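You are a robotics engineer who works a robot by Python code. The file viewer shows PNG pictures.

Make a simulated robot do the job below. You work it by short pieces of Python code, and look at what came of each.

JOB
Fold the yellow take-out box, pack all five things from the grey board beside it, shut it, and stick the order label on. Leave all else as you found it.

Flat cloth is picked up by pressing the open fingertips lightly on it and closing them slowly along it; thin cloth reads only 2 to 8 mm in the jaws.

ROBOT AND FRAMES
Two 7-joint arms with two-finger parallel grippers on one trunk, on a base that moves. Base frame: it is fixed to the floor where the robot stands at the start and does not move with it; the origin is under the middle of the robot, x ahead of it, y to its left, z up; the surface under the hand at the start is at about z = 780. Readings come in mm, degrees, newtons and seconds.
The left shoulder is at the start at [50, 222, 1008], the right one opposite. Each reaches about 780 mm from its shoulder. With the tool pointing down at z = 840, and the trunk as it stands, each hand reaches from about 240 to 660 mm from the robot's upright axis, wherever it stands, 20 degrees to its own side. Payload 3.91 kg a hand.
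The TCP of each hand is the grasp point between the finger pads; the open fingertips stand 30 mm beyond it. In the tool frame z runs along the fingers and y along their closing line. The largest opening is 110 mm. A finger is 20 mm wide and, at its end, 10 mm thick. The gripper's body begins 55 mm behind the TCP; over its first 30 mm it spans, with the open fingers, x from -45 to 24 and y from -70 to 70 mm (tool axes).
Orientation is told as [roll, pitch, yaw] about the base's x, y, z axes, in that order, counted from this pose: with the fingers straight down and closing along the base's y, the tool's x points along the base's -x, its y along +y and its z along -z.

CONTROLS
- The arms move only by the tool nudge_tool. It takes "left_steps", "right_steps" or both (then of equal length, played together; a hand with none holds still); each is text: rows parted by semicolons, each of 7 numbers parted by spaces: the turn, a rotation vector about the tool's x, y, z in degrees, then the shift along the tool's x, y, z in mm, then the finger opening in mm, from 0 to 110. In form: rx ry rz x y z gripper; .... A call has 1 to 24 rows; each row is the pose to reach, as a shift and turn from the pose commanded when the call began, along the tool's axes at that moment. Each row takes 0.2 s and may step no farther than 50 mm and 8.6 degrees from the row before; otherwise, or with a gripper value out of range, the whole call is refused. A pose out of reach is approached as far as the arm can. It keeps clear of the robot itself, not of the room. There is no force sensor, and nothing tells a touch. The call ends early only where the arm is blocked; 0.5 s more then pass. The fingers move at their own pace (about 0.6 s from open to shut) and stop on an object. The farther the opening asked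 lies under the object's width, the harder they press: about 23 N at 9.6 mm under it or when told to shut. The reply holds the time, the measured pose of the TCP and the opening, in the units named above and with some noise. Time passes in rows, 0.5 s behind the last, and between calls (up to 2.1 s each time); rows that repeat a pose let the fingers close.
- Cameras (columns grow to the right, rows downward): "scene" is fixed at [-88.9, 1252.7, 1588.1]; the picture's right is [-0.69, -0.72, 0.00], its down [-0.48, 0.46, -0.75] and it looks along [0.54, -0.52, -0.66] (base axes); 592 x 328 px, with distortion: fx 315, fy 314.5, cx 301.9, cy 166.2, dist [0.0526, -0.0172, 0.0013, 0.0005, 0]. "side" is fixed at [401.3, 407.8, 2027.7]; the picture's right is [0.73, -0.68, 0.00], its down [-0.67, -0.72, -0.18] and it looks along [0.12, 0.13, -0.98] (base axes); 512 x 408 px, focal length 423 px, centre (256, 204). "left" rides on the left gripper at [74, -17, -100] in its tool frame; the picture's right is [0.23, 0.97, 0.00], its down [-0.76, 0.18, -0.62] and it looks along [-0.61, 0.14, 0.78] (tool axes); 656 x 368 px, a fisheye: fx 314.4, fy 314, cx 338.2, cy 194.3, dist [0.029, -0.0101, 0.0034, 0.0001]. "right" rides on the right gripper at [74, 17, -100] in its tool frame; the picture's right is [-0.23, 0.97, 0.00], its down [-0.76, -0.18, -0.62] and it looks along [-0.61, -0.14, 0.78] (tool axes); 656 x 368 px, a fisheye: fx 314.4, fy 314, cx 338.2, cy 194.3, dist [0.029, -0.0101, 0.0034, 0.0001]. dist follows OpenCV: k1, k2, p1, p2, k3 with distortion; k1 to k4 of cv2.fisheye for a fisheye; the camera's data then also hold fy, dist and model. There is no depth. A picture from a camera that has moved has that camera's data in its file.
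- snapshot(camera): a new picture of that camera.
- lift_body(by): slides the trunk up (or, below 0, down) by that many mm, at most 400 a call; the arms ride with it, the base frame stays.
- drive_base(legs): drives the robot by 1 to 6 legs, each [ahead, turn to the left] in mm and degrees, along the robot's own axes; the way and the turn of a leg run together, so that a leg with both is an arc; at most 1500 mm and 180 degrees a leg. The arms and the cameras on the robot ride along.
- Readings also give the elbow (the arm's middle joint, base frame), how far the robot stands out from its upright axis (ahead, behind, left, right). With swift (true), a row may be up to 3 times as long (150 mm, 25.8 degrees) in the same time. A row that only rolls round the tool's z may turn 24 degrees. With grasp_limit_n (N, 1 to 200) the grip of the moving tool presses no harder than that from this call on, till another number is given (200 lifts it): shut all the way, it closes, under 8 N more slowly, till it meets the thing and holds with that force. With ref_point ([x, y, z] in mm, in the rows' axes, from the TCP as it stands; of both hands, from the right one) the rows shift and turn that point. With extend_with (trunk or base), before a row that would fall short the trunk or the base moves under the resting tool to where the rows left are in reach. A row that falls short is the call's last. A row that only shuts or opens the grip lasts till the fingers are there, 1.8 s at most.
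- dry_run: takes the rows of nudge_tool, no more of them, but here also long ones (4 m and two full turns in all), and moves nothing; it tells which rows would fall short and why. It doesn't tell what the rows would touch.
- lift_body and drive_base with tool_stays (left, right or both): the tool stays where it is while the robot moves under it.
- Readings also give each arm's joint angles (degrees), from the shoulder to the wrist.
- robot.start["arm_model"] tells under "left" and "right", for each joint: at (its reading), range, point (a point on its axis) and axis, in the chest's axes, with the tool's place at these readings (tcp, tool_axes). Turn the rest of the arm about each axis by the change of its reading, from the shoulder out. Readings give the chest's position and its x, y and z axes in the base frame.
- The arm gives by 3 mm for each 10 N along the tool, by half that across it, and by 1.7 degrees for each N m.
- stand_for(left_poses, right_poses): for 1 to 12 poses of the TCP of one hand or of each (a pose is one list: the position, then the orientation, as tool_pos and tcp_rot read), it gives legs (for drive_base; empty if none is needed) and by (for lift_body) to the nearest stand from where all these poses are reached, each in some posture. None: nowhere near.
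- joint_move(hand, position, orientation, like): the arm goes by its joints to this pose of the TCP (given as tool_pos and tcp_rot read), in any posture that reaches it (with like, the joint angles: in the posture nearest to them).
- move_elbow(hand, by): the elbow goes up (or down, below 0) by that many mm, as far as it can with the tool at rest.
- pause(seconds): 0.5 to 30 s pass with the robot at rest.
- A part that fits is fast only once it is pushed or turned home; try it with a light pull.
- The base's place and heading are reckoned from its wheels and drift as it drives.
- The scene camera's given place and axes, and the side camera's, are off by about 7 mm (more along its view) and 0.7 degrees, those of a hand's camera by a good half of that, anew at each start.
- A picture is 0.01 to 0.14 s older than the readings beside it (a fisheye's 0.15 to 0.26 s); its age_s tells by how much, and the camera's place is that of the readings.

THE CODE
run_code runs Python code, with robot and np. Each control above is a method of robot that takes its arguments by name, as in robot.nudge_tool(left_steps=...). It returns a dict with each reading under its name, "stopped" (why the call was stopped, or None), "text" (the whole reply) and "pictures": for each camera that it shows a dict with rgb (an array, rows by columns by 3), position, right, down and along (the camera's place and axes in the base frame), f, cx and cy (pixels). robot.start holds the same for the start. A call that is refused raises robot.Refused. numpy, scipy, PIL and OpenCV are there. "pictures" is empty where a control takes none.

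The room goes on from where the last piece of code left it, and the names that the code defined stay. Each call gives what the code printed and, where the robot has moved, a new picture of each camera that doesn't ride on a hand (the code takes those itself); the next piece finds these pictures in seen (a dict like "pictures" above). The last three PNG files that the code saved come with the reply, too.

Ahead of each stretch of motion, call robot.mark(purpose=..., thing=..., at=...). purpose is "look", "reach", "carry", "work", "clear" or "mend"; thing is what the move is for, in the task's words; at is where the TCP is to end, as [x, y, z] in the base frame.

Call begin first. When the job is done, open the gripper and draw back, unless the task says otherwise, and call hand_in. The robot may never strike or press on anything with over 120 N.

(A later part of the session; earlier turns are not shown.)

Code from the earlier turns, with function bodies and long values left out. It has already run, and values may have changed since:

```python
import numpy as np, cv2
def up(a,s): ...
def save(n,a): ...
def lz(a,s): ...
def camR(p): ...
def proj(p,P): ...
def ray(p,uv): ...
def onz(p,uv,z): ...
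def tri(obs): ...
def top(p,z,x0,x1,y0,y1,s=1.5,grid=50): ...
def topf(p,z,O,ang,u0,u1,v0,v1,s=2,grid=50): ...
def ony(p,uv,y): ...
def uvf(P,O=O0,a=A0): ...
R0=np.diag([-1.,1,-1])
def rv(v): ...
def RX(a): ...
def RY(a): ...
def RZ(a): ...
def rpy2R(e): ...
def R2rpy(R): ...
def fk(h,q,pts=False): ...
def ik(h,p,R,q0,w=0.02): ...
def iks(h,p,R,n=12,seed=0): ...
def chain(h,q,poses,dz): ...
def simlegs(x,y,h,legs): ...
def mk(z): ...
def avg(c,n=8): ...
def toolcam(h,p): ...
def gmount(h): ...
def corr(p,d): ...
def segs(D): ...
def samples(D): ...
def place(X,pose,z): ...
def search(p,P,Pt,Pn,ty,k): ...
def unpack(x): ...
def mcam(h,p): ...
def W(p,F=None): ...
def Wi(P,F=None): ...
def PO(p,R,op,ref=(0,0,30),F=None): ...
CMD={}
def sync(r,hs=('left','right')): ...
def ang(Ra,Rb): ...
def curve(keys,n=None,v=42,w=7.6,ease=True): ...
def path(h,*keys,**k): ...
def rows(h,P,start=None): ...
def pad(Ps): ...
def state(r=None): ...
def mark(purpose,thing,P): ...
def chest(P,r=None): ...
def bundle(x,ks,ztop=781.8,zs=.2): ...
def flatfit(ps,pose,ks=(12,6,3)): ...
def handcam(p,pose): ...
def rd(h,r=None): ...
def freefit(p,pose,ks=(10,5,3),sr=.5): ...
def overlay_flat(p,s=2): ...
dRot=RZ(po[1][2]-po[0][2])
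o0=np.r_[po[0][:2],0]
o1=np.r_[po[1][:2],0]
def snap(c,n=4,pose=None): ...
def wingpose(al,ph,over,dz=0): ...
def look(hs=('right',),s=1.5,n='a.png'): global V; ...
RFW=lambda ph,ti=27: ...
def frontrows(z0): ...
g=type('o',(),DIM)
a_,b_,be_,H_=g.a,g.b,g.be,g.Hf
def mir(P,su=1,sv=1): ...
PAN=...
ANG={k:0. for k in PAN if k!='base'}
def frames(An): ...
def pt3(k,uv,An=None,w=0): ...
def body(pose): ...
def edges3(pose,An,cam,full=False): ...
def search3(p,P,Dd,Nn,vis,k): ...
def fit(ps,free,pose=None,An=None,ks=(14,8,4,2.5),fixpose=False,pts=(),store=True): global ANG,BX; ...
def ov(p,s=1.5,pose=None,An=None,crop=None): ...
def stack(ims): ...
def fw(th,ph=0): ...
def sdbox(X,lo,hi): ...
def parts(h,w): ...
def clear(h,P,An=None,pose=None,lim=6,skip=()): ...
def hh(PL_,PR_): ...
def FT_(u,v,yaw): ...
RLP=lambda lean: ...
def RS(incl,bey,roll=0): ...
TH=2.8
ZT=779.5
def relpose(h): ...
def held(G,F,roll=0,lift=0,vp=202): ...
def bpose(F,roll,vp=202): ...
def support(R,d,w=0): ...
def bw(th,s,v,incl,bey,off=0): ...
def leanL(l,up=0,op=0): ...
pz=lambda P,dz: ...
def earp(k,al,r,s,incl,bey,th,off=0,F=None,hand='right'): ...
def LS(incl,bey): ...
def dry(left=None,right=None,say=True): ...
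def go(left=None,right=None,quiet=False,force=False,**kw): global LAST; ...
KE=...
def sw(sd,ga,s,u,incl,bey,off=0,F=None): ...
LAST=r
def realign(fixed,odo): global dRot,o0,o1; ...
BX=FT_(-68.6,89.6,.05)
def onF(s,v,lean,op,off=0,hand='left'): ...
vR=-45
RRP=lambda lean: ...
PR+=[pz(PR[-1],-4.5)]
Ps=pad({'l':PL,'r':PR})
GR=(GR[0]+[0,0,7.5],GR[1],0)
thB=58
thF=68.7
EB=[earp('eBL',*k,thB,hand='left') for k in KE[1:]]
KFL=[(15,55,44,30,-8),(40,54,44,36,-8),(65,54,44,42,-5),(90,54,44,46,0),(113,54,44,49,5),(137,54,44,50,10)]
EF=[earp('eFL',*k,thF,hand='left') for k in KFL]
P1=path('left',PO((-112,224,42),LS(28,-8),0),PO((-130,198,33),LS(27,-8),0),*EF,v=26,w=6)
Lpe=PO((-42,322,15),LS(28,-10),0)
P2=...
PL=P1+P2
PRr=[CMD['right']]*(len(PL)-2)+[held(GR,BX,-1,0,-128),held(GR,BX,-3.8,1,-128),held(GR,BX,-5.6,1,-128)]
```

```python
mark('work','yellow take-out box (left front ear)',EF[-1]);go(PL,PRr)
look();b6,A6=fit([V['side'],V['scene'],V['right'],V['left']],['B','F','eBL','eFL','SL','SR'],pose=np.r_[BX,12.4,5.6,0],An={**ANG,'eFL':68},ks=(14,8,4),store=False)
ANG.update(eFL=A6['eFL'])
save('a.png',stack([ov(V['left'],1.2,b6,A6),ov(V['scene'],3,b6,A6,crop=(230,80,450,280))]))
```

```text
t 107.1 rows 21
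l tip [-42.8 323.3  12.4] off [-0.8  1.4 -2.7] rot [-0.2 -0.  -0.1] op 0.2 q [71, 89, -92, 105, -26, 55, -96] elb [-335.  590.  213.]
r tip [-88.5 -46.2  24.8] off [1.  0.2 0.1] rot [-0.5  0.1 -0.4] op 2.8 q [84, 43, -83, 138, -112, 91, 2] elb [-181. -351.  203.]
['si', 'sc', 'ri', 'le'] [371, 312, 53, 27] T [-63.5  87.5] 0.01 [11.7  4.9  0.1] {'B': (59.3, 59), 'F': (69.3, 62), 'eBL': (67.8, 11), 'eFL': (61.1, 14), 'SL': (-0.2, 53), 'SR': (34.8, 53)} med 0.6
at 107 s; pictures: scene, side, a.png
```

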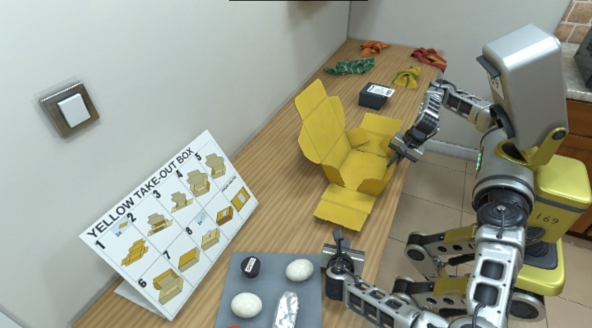

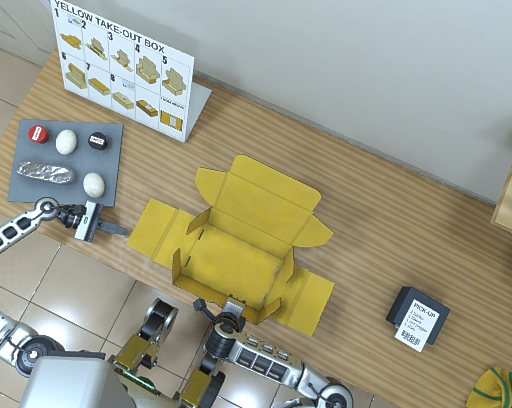

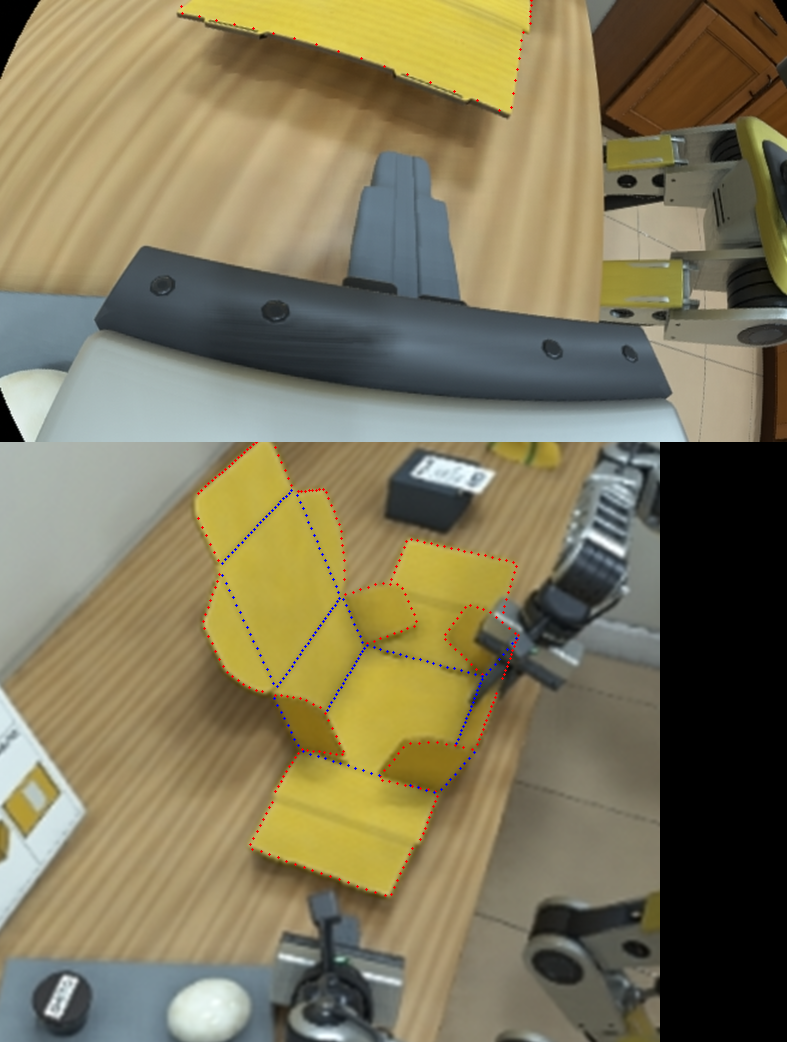

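```python
BX=FT_(-64,88.5,0)
KSL=[(17,125,-38,22,-10),(29,114,-34,13,-9),(44,98,-28,7,-7),(60,76,-24,6,-5),(78,66,-20,9,-3),(90,65,-20,13,-2),(101,64,-20,16,-2)]
PL=path('left',PO((-40,280,16),LS(27,-10),0),*[sw('L',*k) for k in KSL],v=24,w=6);PL+=[PL[-1]]
PL+=curve([PL[-1],sw('L',78,66,-20,11,-2),sw('L',60,67,-20,10,-2),sw('L',48,68,-20,10,-2)],v=26)
PRr=[CMD['right']]*2+[held(GR,BX,-3.6,0,-128),held(GR,BX,-1.2,-2,-128),held(GR,BX,0,-5,-128)]
print(len(PL),clear('left',PL[-1],{'SL':48},lim=8,skip=('eBL','eFL')))
mark('work','yellow take-out box (raise the left side wall)',PL[-1]);go(PL,PRr)
look();b6,A6=fit([V['side'],V['scene'],V['right'],V['left']],['B','F','SL','rL=IL','SR'],An={**ANG,'SL':48,'B':56,'eBL':70,'eFL':70},ks=(20,10,5,3))
save('a.png',stack([ov(V['right'],1.2),ov(V['side'],4,crop=(140,140,350,340))]))
```

```text
16 ['f+tip/SL 2', 'f-tip/SL 2']
t 110.7 rows 16
l tip [-19.3 181.2  45.5] off [ 0.6  1.  -0.3] rot [-0.4  0.2  0.1] op 0.2 q [72, 69, -96, 104, -6, 47, -109] elb [-244.  559.  186.]
r tip [-87.  -43.5  17.2] off [2.  0.8 6.4] rot [-0.  -0.9 -0.8] op 2.8 q [84, 38, -86, 136, -115, 95, 4] elb [-163. -331.  204.]
['si', 'sc', 'ri', 'le'] [390, 278, 61, 28] T [-61.1  87.5] -0.67 [] {'B': (54.3, 61), 'F': (67.9, 69), 'SL': (47.3, 39), 'rL=IL': (0.1, 40), 'SR': (34.8, 54)} med 0.62
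at 111 s; pictures: scene, side, a.png
```

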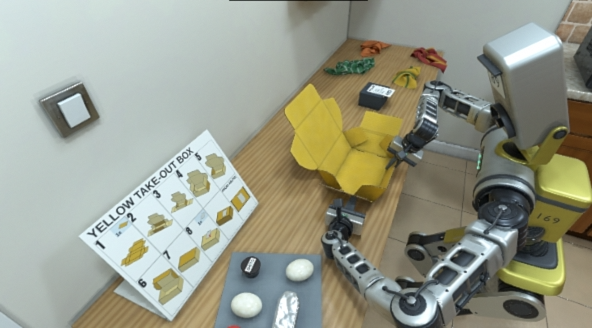

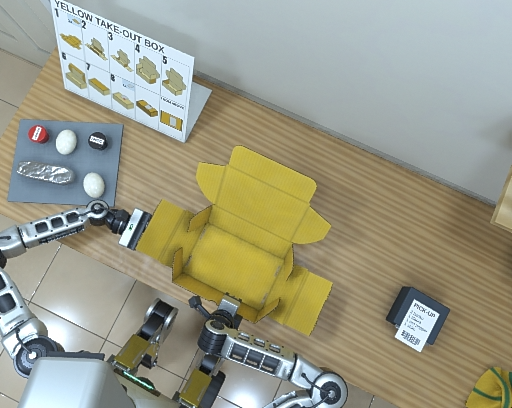

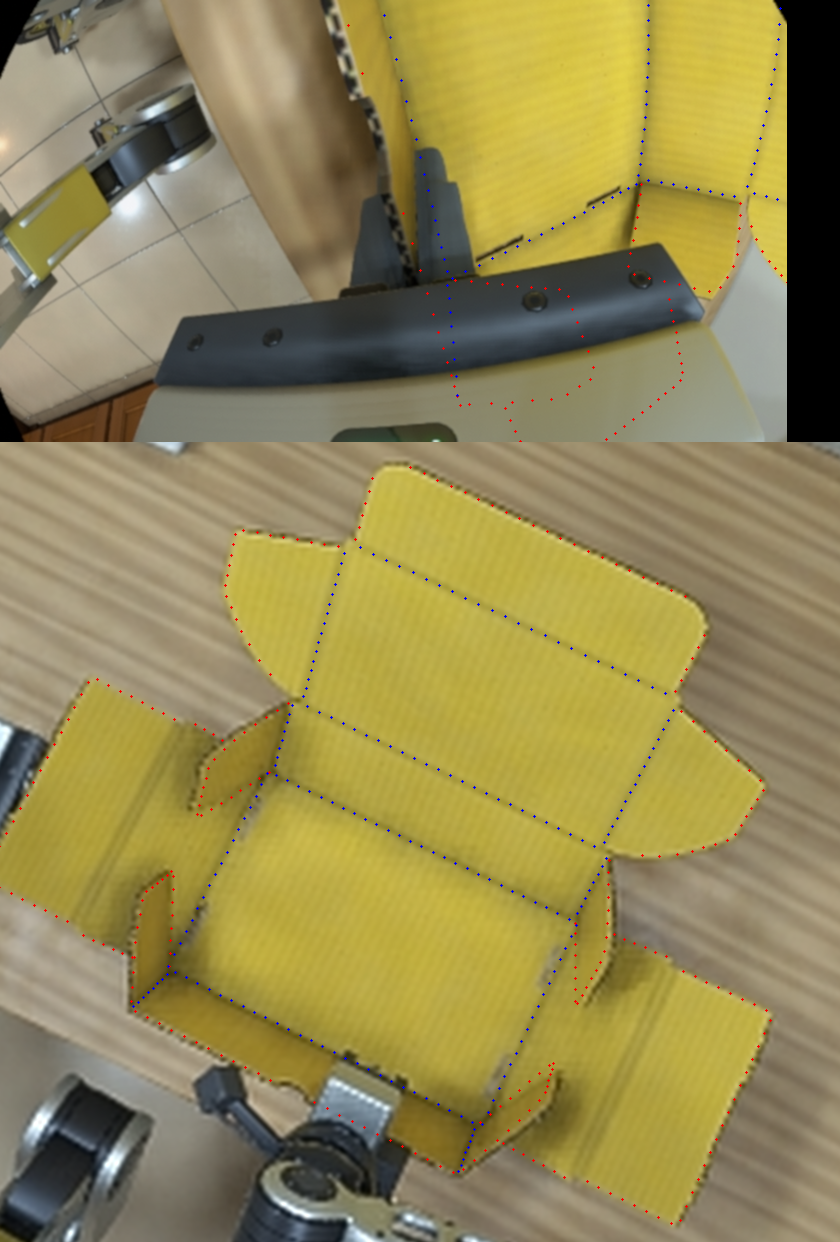

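```python
b6,A6=fit([V['side'],V['scene'],V['right']],['eBR','eFR','eBL','eFL'],An={**ANG,'eBR':68,'eFR':64,'eBL':68,'eFL':68},ks=(7,4))
def etop(k,r,An=None):
    s=np.interp(r,[0,g.ev1-be_,g.ev-be_],[g.e3,g.e1,g.e2]);su=1 if k[1]=='B' else -1;sg=1 if k[2]=='L' else -1
    return pt3(k,(su*s,sg*(be_+r)),{**ANG,**(An or {})})
for k in ('eBR','eFR'): print(k,[etop(k,r).round(1).tolist() for r in (40,52,60,68,77)])
for k in ('eBR','eFR'): print(k,[etop(k,r,dict(B=90,F=90,eBR=88,eFR=88)).round(1).tolist() for r in (40,52,60,68,77)])
```

```text
['si', 'sc', 'ri'] [395, 279, 75] T [-61.2  87.6] -0.67 [] {'eBR': (68.4, 55), 'eFR': (64.5, 17), 'eBL': (68.2, 31), 'eFL': (70.3, 24)} med 0.62
eBR [[96.9, -139.5, 86.6], [87.4, -143.9, 92.5], [79.0, -146.9, 93.6], [70.6, -149.8, 94.7], [61.2, -153.2, 96.0]]
eFR [[-77.3, -142.0, 87.4], [-67.0, -147.2, 90.8], [-58.8, -150.6, 89.8], [-50.6, -154.0, 88.9], [-41.4, -157.9, 87.8]]
eBR [[41.4, -126.2, 79.6], [29.4, -126.6, 78.8], [21.4, -126.9, 74.9], [13.4, -127.1, 70.9], [4.5, -127.5, 66.4]]
eFR [[-41.4, -126.2, 79.6], [-29.4, -126.6, 78.8], [-21.4, -126.9, 74.9], [-13.4, -127.1, 70.9], [-4.5, -127.5, 66.4]]
at 111 s; pictures: none, as the robot has not moved
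```

```python
def twofing(pb,pf,dz=0,lead=0,F=None,hand='right',e=8):
    d=pb-pf;w=np.hypot(d[0],d[2])-2*e-2*lead;tilt=np.degrees(np.arctan2(d[2],d[0]));yaw=np.degrees(np.arctan2(d[1],d[0]))
    return PO((pb+pf)/2+[0,0,dz],RZ(np.clip(yaw,-4,4))@RY(-tilt)@RZ(-90 if hand=='right' else 90)@R0,min(w,110),F=F)
Rh=twofing(etop('eBR',66),etop('eFR',66),12)
PR=[pz(CMD['right'],4)];PR=[(PR[0][0],PR[0][1],26),onF(20,vR,21,28,hand='right')]
PR+=curve([PR[-1],onF(55,vR,19,30,hand='right'),PO((-104,vR-4,96),RRP(10),36),PO((-55,-90,116),RRP(4),80),PO((6,-146,114),RRP(2.4),110),Rh],v=36)
print(len(PR),[c for c in [clear('right',p,lim=5) for p in PR] if c])
mark('reach','yellow take-out box (right ears)',PR[-1]);go(right=PR)
look();V['right']=handcam(V['right'],CMD['right'])
fit([V['side'],V['scene']],['B','F','SL','SR','eBR','eFR'],ks=(10,5,3))
b6,A6=fit([V['right']],['B','F','eBR','eFR','SR'],pose=np.r_[BX,0,0,0],ks=(12,6,3),store=False)
save('a.png',ov(V['right'],2,b6,A6))
```

```text
10 []
t 113.2 rows 10
l tip [-24.4 182.   45. ] off [ 0.6  1.2 -0.8] rot [-0.4  0.2 -0.1] op 0.2 q [72, 69, -96, 104, -6, 47, -109] elb [-253.  557.  186.]
r tip [  10.5 -152.3  105.5] off [ 0.7 -1.1  1.8] rot [-0.1  0.3 -0.4] op 110.1 q [97, 45, -81, 98, -85, 101, -40] elb [-187. -362.  257.]
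['si', 'sc'] [355, 314] T [-62.1  87.4] -0.09 [] {'B': (54.2, 48), 'F': (69.3, 94), 'SL': (45.6, 22), 'SR': (35.3, 29), 'eBR': (68.5, 26), 'eFR': (62.7, 19)} med 0.59
['ri'] [102] T [-65.  87.] -0.22 [-0.9 -0.8  0.3] {'B': (55.2, 3), 'F': (69.7, 16), 'eBR': (68.0, 22), 'eFR': (63.9, 20), 'SR': (34.3, 14)} med 0.46
at 113 s; pictures: scene, side, a.png
```

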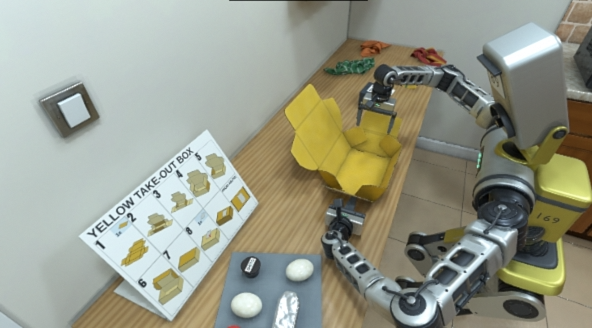

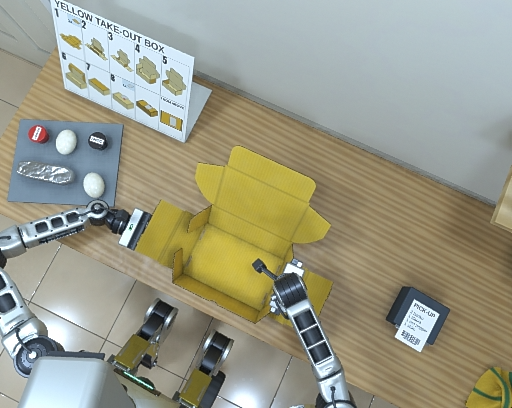

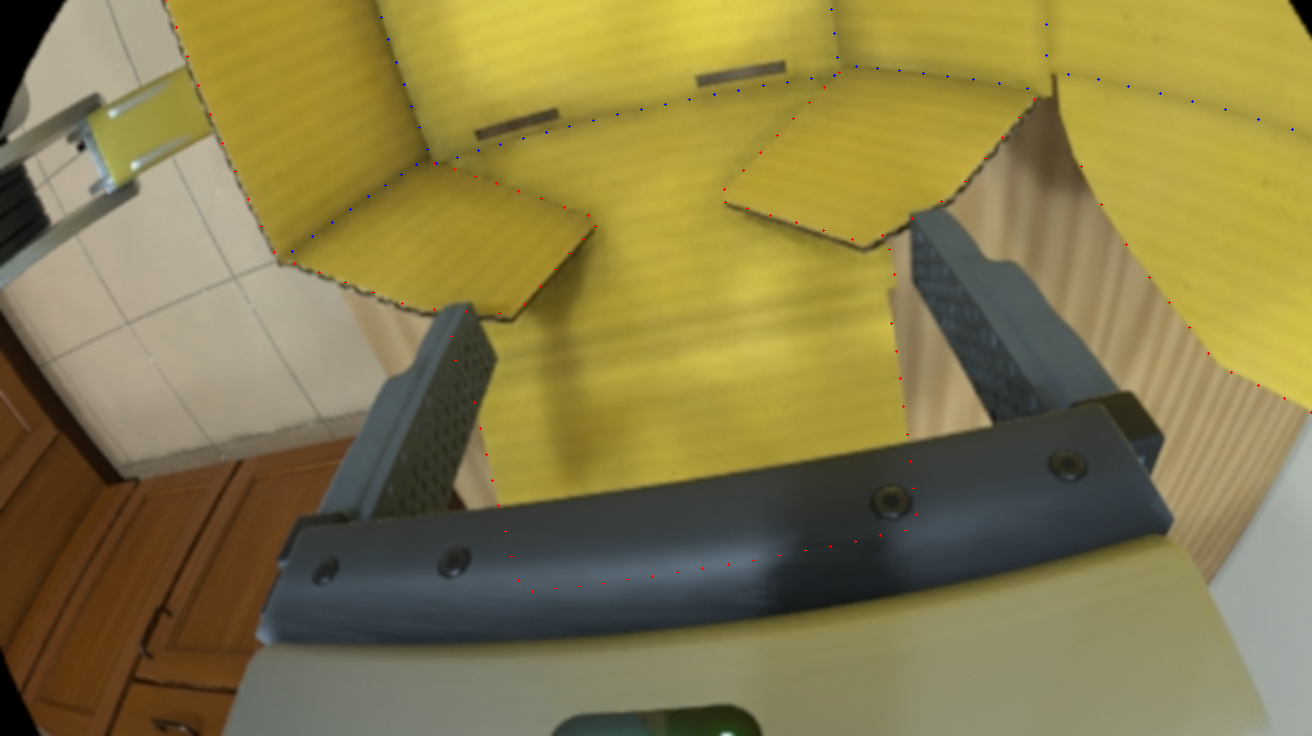

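```python
b5,A5=fit([V['right']],['F','eBR','eFR','SR'],pose=np.r_[BX,0,0,0],An={**ANG,'B':54.2},ks=(6,3),store=False)
def inB(b,A,k,r): Rb,tb=body(b);return Wi(Rb@etop(k,r,A)+tb)
for b,A_ in ((b6,A6),(b5,A5),(BX,ANG)): print([inB(b,A_,k,66).round(1).tolist() for k in ('eBR','eFR')])
offR=np.mean([inB(b,A_,k,66)-etop(k,66) for b,A_ in ((b6,A6),(b5,A5)) for k in ('eBR','eFR')],0);print(offR.round(1))
def drawpose(f,pre):
    h=min(1,f/.75);An=dict(B=ANG['B']+(91-ANG['B'])*f,F=ANG['F']+(91-ANG['F'])*f,eBR=ANG['eBR']+(88-ANG['eBR'])*h,eFR=ANG['eFR']+(88-ANG['eFR'])*h)
    out=[]
    for k,su in (('eBR',1),('eFR',-1)):
        p=etop(k,66,An);d=p-[su*a_,p[1],TH/2];out.append(p-pre*d/np.linalg.norm(d)+offR*[.7,.7,.7])
    return twofing(*out)
seq=[drawpose(0,-4),drawpose(0,1.5),drawpose(0,3)]+[drawpose(f,3) for f in np.linspace(0,1,14)[1:]]
seq+=[seq[-1]]
ops=[110]+[p[2] for p in seq[:-1]]
PR=[(p[0],p[1],o) for p,o in zip(seq,ops)];print(np.round(ops,1))
PL=[CMD['left']]*4+path('left',sw('L',60,67,-20,10,-2),sw('L',76,66,-20,11,-2),sw('L',88,65,-20,13,-2),n=9)
print(clear('right',PR[-1],dict(B=90,F=90,eBR=88,eFR=88),lim=12));dry(PL,PR)
```

```text
['ri'] [98] T [-66.   86.9] -0.17 [-1.  -0.8 -0.2] {'F': (70.6, 16), 'eBR': (68.5, 22), 'eFR': (63.2, 20), 'SR': (37.3, 14)} med 0.36
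[[68.7, -148.7, 94.9], [-53.0, -152.8, 89.5]]
[[68.3, -148.2, 95.7], [-53.7, -153.7, 88.3]]
[[72.8, -148.9, 94.5], [-51.4, -155.0, 88.1]]
[-3.1  1.1  0.8]
[110.  106.7 109.  109.6 100.9  92.4  84.1  76.   68.1  60.5  53.2  46.3
  39.7  33.5  27.6  22.   16.6]
['f+tip/eBR -3', 'f-tip/eFR -4']
dry 17 every row is in reach
at 113 s; pictures: scene, side
```

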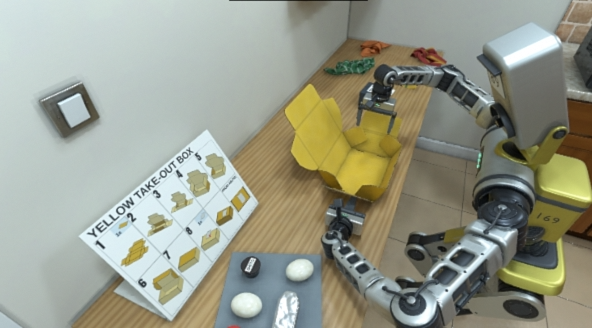

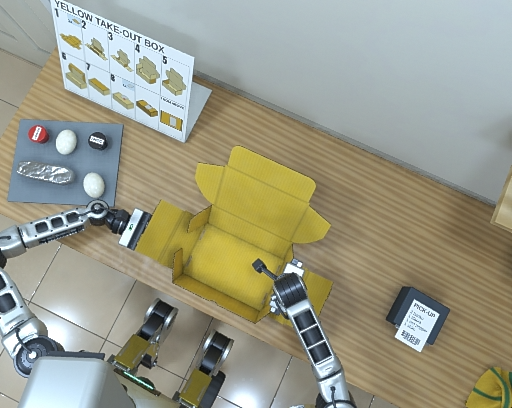

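```python
offR[2]=0
seq=[drawpose(0,-4),drawpose(0,1.5),drawpose(0,3)]+[drawpose(f,3) for f in np.linspace(0,1,14)[1:]];seq+=[seq[-1]]
ops=[110]*4+[p[2] for p in seq[3:-1]]
PR=[(p[0],p[1],o) for p,o in zip(seq,ops)]
mark('work','yellow take-out box (draw the walls upright)',PR[-1]);go(PL,PR)
look();fit([V['side'],V['scene'],V['right'],V['left']],['B','F','SL','SR','eBR','eFR'],An={**ANG,'B':89,'F':89,'SL':88,'eBR':87,'eFR':87,'eBL':89,'eFL':89},ks=(24,12,6,3))
save('a.png',stack([ov(V['right'],1.4),ov(V['side'],4,crop=(140,180,350,340))]))
```

```text
t 116.6 rows 17
l tip [-20.6 135.7  66.3] off [-0.6  1.6 -0.3] rot [-0.7  0.3  0.1] op 0.2 q [77, 64, -97, 109, -12, 38, -99] elb [-225.  547.  191.]
r tip [  -1.4 -125.6   74.7] off [0.4 0.8 6.1] rot [-0.3 -0.6 -0.2] op 14.6 q [94, 43, -82, 100, -86, 99, -34] elb [-180. -348.  247.]
['si', 'sc', 'ri', 'le'] [153, 170, 84, 31] T [-63.6  87.2] -0.63 [] {'B': (88.1, 31), 'F': (86.4, 30), 'SL': (87.4, 42), 'SR': (35.2, 48), 'eBR': (87.5, 26), 'eFR': (87.1, 25)} med 1.11
at 117 s; pictures: scene, side, a.png
```

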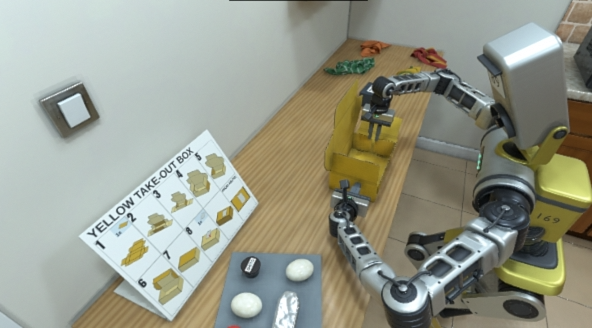

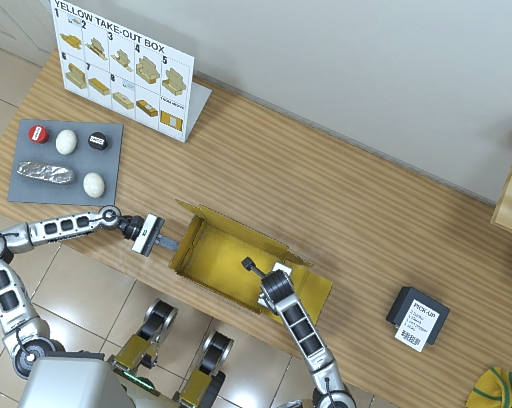

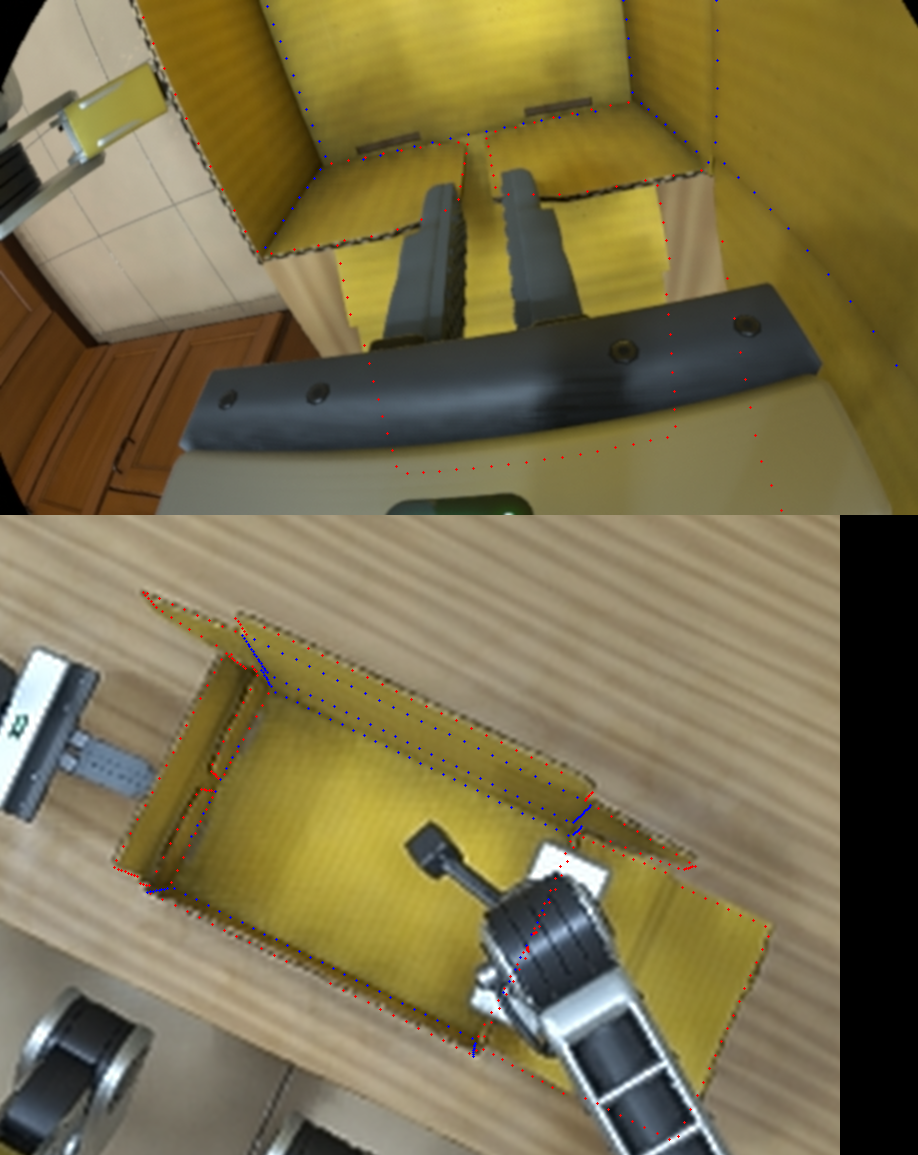

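```python
HW=0.
def frames(An):
    T={'base':(np.eye(3),np.array([0,0,TH/2]))}
    for k,(pa,hp,ax,_,_) in PAN.items():
        if pa:
            R,t=T[pa];Ri=rv(np.array(ax)*An[k]);h=np.array([*hp,HW]);T[k]=(R@Ri,t+R@(h-Ri@h))
    return T
for HW in (-1.4,0,1.4):
    print(HW);fit([V['side'],V['scene']],['B','F','SL','SR','lid'],pose=np.r_[BX,0,0,0],ks=(8,4,3),store=False);fit([V['right']],['B','F','eBR','eFR','SR'],pose=np.r_[BX,0,0,0],ks=(8,4,3),store=False)
HW=0.
save('a.png',stack([ov(V['left'],1.4),ov(V['scene'],4,crop=(300,70,430,230))]))
```

```text
-1.4
['si', 'sc'] [177, 155] T [-60.8  87.7] -0.29 [ 0.2 -0.3 -0.7] {'B': (92.3, 30), 'F': (86.7, 31), 'SL': (87.2, 23), 'SR': (33.8, 29), 'lid': (-5.3, 27)} med 0.65
['ri'] [83] T [-66.1  87.7] -0.54 [4.9 0.3 2.3] {'B': (88.6, 0), 'F': (88.3, 20), 'eBR': (85.7, 14), 'eFR': (87.8, 17), 'SR': (33.3, 16)} med 0.32
0
['si', 'sc'] [189, 167] T [-61.1  86.7] -0.25 [-1.3 -0.5 -0.5] {'B': (93.2, 30), 'F': (87.7, 33), 'SL': (87.5, 22), 'SR': (34.8, 31), 'lid': (-6.1, 27)} med 0.64
['ri'] [92] T [-66.1  88.2] -0.44 [ 2.2 -0.3  0.7] {'B': (88.8, 5), 'F': (89.2, 21), 'eBR': (86.7, 15), 'eFR': (86.6, 18), 'SR': (33.7, 17)} med 0.28
1.4
['si', 'sc'] [191, 159] T [-61.9  86. ] -0.23 [-3.1 -0.6 -0.1] {'B': (94.0, 31), 'F': (88.8, 30), 'SL': (87.9, 22), 'SR': (35.5, 34), 'lid': (-6.4, 27)} med 0.61
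['ri'] [92] T [-65.5  89.1] -0.54 [-0.6 -0.3  0.4] {'B': (89.4, 5), 'F': (89.2, 20), 'eBR': (86.3, 16), 'eFR': (85.8, 17), 'SR': (35.2, 17)} med 0.27
at 117 s; pictures: a.png
```

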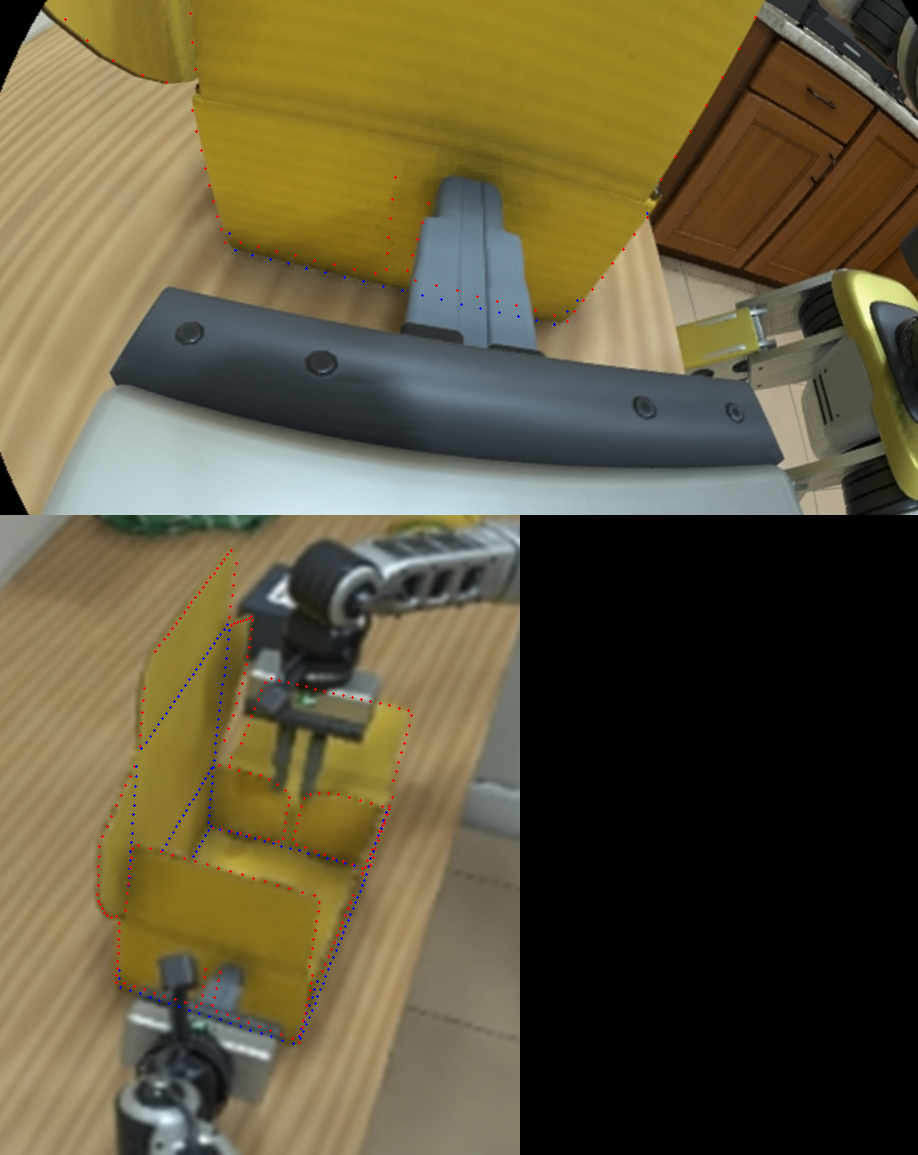

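```python
BX=FT_(-63,87.2,-.4);ANG.update(B=91,lid=-4,F=89,SL=88,eBL=89,eFL=89)
def RT(sd,psi,roll=1):
    return LS(psi,0)@RZ(-90*roll) if sd=='L' else RS(psi,0)@RZ(90*roll)
def rollpose(sd,be,u=-30,dc=42,zO=52,xO=-1.6,F=None):
    sg=1 if sd=='L' else -1;t=np.radians(be)
    C2=np.array([0,84.3])+7.8*np.array([np.sin(t/2),np.cos(t/2)]);PI=C2+dc*np.array([np.sin(t),np.cos(t)])+1.4*np.array([-np.cos(t),np.sin(t)])
    Pq=np.array([xO,min(zO,PI[1])]);d=PI-Pq;psi=np.degrees(np.arctan2(d[0],d[1]));m=(PI+Pq)/2
    return PO((u,sg*(b_-m[0]),m[1]),RT(sd,psi),np.hypot(*d),F=F)
def rollstart(sd,u=-30):
    sg=1 if sd=='L' else -1;h='left' if sd=='L' else 'right'
    P=path(h,PO((u+4,sg*(b_+4.5),77),RT(sd,3,0),0),n=2)
    P+=[PO((u+4-k,sg*(b_+4.5),77+k),RT(sd,3,k/4),o) for k,o in ((1,0),(2,0),(3,10),(4,34))]
    P+=[PO((u,sg*(b_+3.5),89),RT(sd,1,1),62),PO((u,sg*(b_+2.2),93),RT(sd,0,1),82)]
    return P
BEs=[12,24,37,50,63,76,88,100,111,121,130,138]
def delay(P,o0): return [(p[0],p[1],o) for p,o in zip(P,[o0]+[q[2] for q in P[:-1]])]
Pa=rollstart('L');Pb=[rollpose('L',be) for be in BEs]
for be,p in zip(BEs,Pb): print(be,round(p[2],1),round(ang(p[1],Pa[-1][1])),clear('left',p,dict(SL=90,rL=be/2,IL=be/2),lim=6),hh(p,CMD['right'])[0])
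print([clear('left',p,lim=8,skip=('SL','rL','IL','eFL','eBL')) for p in Pa])
dry(Pa+Pb+[rollpose('L',be) for be in (150,165,180)])
```

```text
12 82.0 7 ['f+tip/IL 1', 'f-tip/SL 1'] 149
24 81.1 14 ['f+tip/IL 1', 'f-tip/SL 1'] 140
37 79.3 21 ['f+tip/IL 1', 'f-tip/SL 2'] 133
50 76.5 28 ['f+tip/IL 1', 'f-tip/SL 2'] 128
63 72.9 36 ['f+tip/IL 1', 'f-tip/SL 2'] 126
76 68.5 43 ['f+tip/IL 1', 'f-tip/SL 2'] 128
88 63.7 50 ['f+tip/IL 1', 'f-tip/SL 2'] 130
100 58.3 57 ['f+tip/IL 1', 'f-tip/SL 2'] 127
111 53.0 64 ['f+tip/IL 1', 'f-tip/SL 2'] 117
121 47.8 71 ['f+tip/IL 1', 'f-tip/SL 2'] 109
130 42.8 77 ['f+tip/IL 1', 'f-tip/SL 2'] 101
138 38.3 83 ['f+tip/IL 1', 'f-tip/SL 1', 'f-/SL 4'] 93
[[], [], [], [], [], [], [], []]
dry 23 every row is in reach
at 117 s; pictures: scene, side
```

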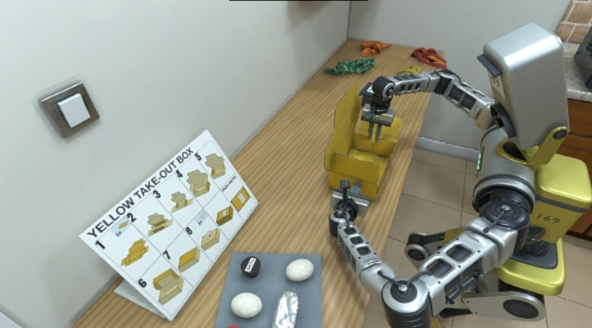

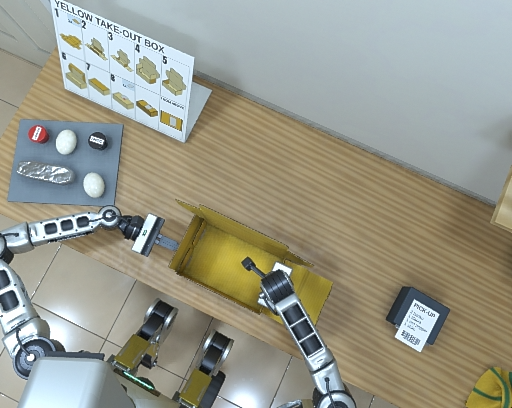

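```python
def quant(P,o0):
    out=[];o=o0
    for p in P:
        if abs(p[2]-o)>=3.05: o=p[2]
        out.append((p[0],p[1],o))
    return out
PL=quant(delay(Pa+Pb+[Pb[-1]],0),0);print([round(p[2]) for p in PL])
mark('work','yellow take-out box (roll the left inner wall)',PL[-1]);go(PL)
look();fit([V['side'],V['scene'],V['right'],V['left']],['B','F','SL','rL=IL','lid'],An={**ANG,'SL':90,'rL':68,'IL':68},ks=(24,12,6,3))
save('a.png',stack([ov(V['left'],1.4),ov(V['side'],4,crop=(140,180,350,340))]))
```

```text
[0, 0, 0, 0, 0, 10, 34, 62, 82, 82, 82, 82, 77, 73, 68, 64, 58, 53, 48, 43, 38]
t 121.3 rows 21
l tip [-31.4 110.7  55.4] off [-1.6  0.7  0.9] rot [-0.5 -0.4 -0.1] op 38.8 q [131, 19, -131, 106, -51, 53, 63] elb [-155.  367.  408.]
r tip [ 1.000e-01 -1.252e+02  7.470e+01] off [0.4 1.1 6.1] rot [-0.3 -0.6 -0.1] op 14.6 q [94, 43, -82, 100, -86, 99, -34] elb [-179. -347.  244.]
['si', 'sc', 'ri', 'le'] [115, 122, 69, 105] T [-64.8  85.4] -0.05 [] {'B': (90.7, 26), 'F': (89.1, 48), 'SL': (89.2, 29), 'rL=IL': (67.1, 11), 'lid': (-2.3, 29)} med 0.77
at 121 s; pictures: scene, side, a.png
```

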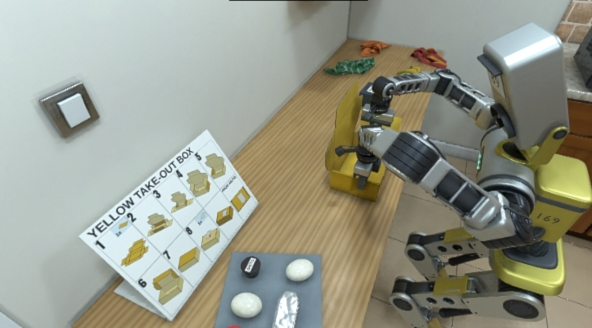

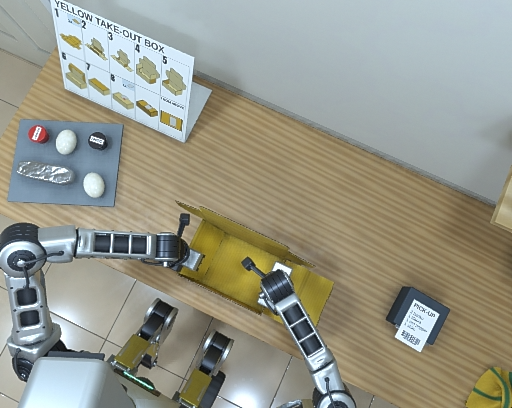

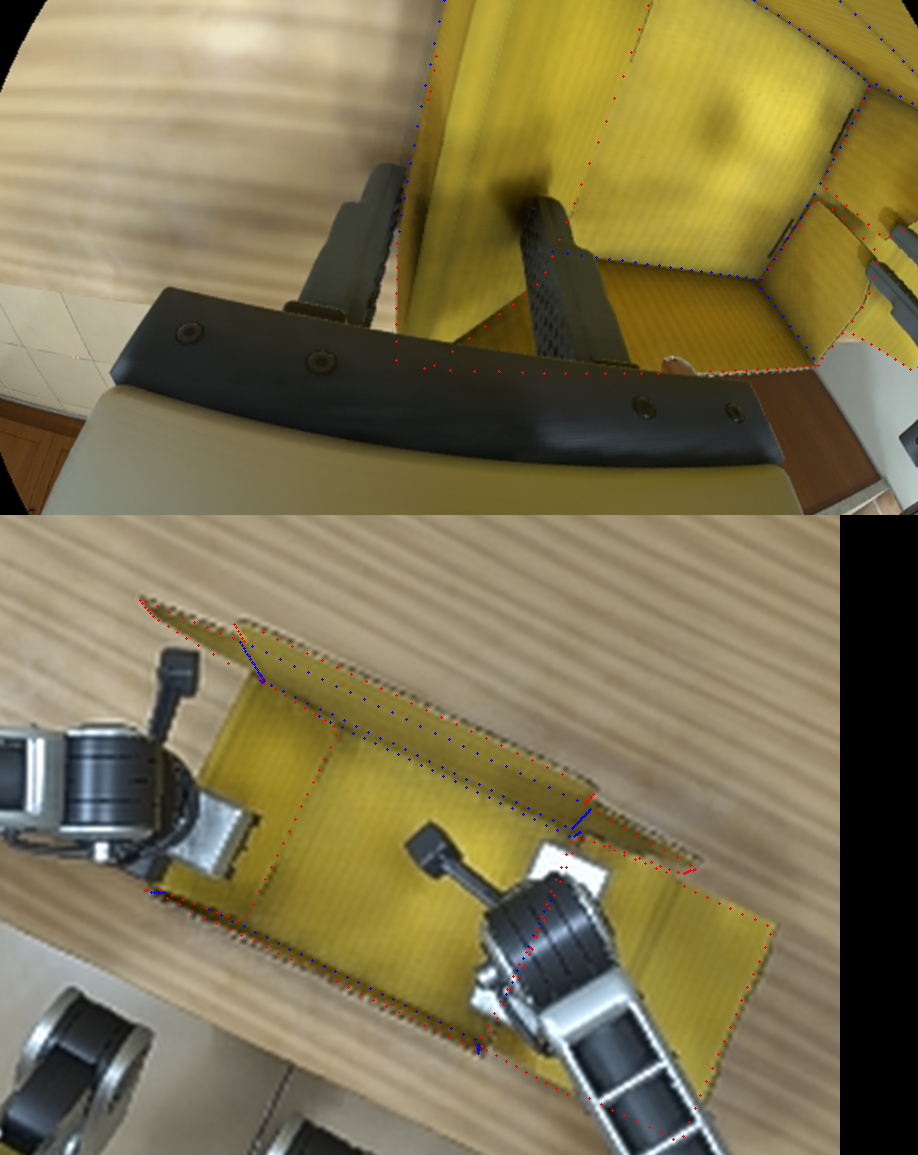

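```python
BX=FT_(-64,85.8,-.1)
Pc=[rollpose('L',be) for be in (146,154,162,170,178)];Pc+=[Pc[-1]]*3
PL=quant(delay(Pc,CMD['left'][2]),CMD['left'][2]);PL[-2]=(*PL[-2][:2],0);PL[-1]=(*PL[-1][:2],0);print([round(p[2]) for p in PL])
mark('work','yellow take-out box (lock the left inner wall)',PL[-1]);go(PL)
print(LAST['text'][-300:])
look()
save('a.png',stack([lz(V['left']['rgb'],1.4),lz(V['side']['rgb'][180:340,140:350],4)]))
```

```text
[38, 34, 29, 24, 18, 12, 0, 0]
t 123.2 rows 8
l tip [-30.2 121.   46.6] off [-0.5 -1.6  4.1] rot [-1.  -0.5  0. ] op 19.8 q [129, 17, -129, 105, -56, 59, 68] elb [-139.  355.  400.]
r tip [   0.3 -124.1   74.7] off [0.2 0.8 6.1] rot [-0.3 -0.6 -0.1] op 15.4 q [94, 43, -82, 100, -86, 99, -34] elb [-179. -347.  245.]
 a turn about the tool's z of: [250.0, -120.0]
trunk travel left (down, up): [-249.0, 233.0]
robot x, y, heading: [-51.9, 396.3, 18.2]
stands out: [505.0, 293.0, 360.0, 474.0]
chest position: [-51.1, 396.3, 1006.3]
chest axes: [[0.95, 0.3124, 0.0011], [-0.3124, 0.95, 0.0004], [-0.001, -0.0007, 1.0]]
at 123 s; pictures: scene, side, a.png
```

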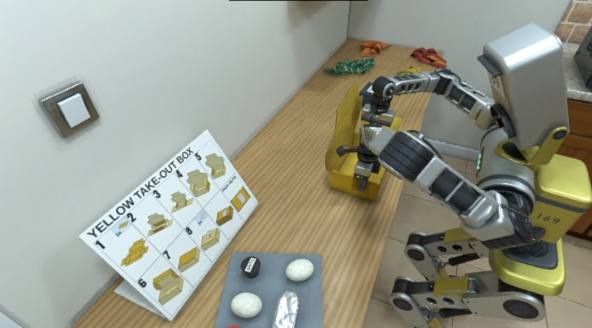

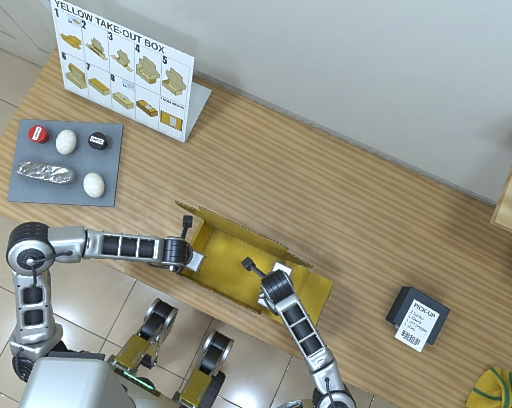

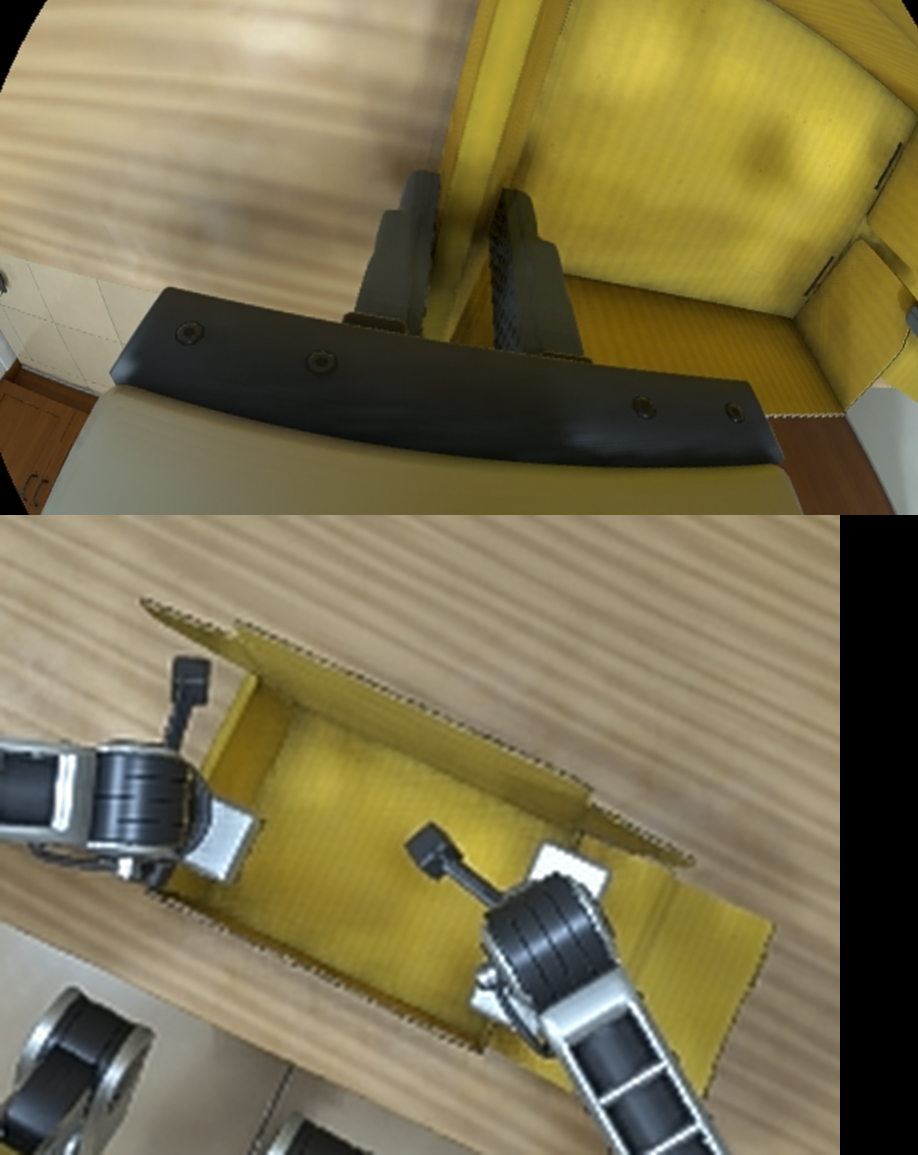

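```python
b6,A6=fit([V['side'],V['scene'],V['right'],V['left']],['B','F','SL','lid'],An={**ANG,'SL':90,'rL':84,'IL':84},ks=(12,6,3))
q=V['left']
for uv in [(570/1.4,5/1.4),(545/1.4,90/1.4),(532/1.4,140/1.4)]: print(Wi(onz(q,uv,ZT+TH)[0]).round(1))
c=cv2.createCLAHE(3,(4,4));im=lz(q['rgb'][0:260,280:480],4);lab=cv2.cvtColor(im,cv2.COLOR_RGB2LAB);lab[...,0]=c.apply(lab[...,0])
save('a.png',cv2.cvtColor(lab,cv2.COLOR_LAB2RGB))
```

```text
['si', 'sc', 'ri', 'le'] [106, 134, 79, 80] T [-64.9  86.6] -0.05 [] {'B': (90.8, 32), 'F': (87.5, 55), 'SL': (93.6, 29), 'lid': (-1.9, 27)} med 1.07
[42.5 96.6  2.8]
[ 6.5 95.7  2.8]
[-15.8  94.4   2.8]
at 123 s; pictures: a.png
```

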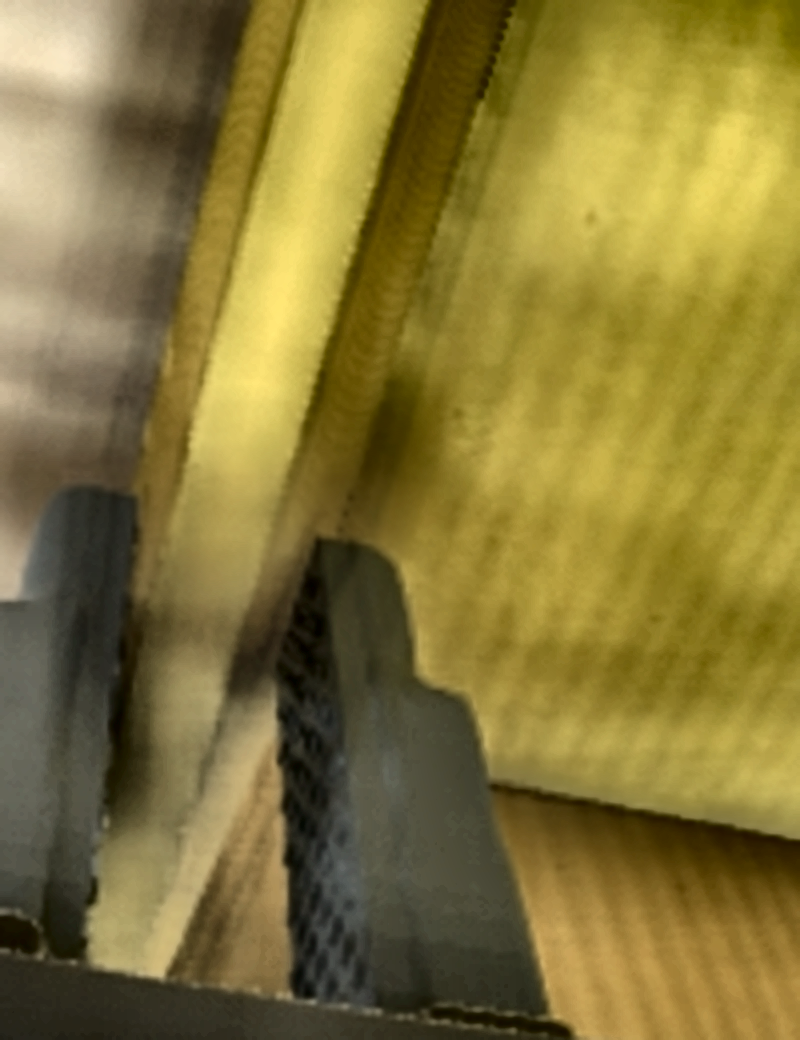

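```python
def strad(sd,z,w,xO=-2.8,psi=90,u=-30,F=None):
    sg=1 if sd=='L' else -1;c=np.array([np.sin(np.radians(psi)),np.cos(np.radians(psi))]);m=np.array([xO,z])+c*w/2
    return PO((u,sg*(b_-m[0]),m[1]),RT(sd,psi),w,F=F)
seq=[strad('L',47,24),strad('L',36,30),strad('L',24,35),strad('L',16,38),strad('L',16,32,psi=89),strad('L',16.5,26,psi=88),strad('L',17,20,psi=87),strad('L',17.5,14,psi=87),strad('L',17.5,10,psi=88),strad('L',17.5,10,psi=89),strad('L',17.5,10,psi=89)]
ops=[24,30,35,38,38,32,26,20,12,0,0]
PL=[(p[0],p[1],o) for p,o in zip(seq,ops)]
print([clear('left',p,dict(SL=90,rL=82,IL=82),lim=6,skip=('SL','IL','rL','eFL','eBL')) for p in PL[3:5]])
mark('work','yellow take-out box (lock the left inner wall)',PL[-1]);go(PL)
look()
save('a.png',stack([lz(V['left']['rgb'],1.4),lz(V['side']['rgb'][180:340,140:350],4)]))
```

```text
[[], []]
t 126.2 rows 11
l tip [-30.5 126.8  17.8] off [-0.5  1.4  0.2] rot [ 0.1 -0.  -0.2] op 10.1 q [125, 18, -130, 106, -60, 57, 70] elb [-130.  356.  383.]
r tip [   1.2 -123.    73.6] off [0.3 2.6 5. ] rot [-0.1 -0.5  0.1] op 15.5 q [94, 43, -82, 101, -86, 99, -34] elb [-180. -343.  245.]
at 126 s; pictures: scene, side, a.png
```

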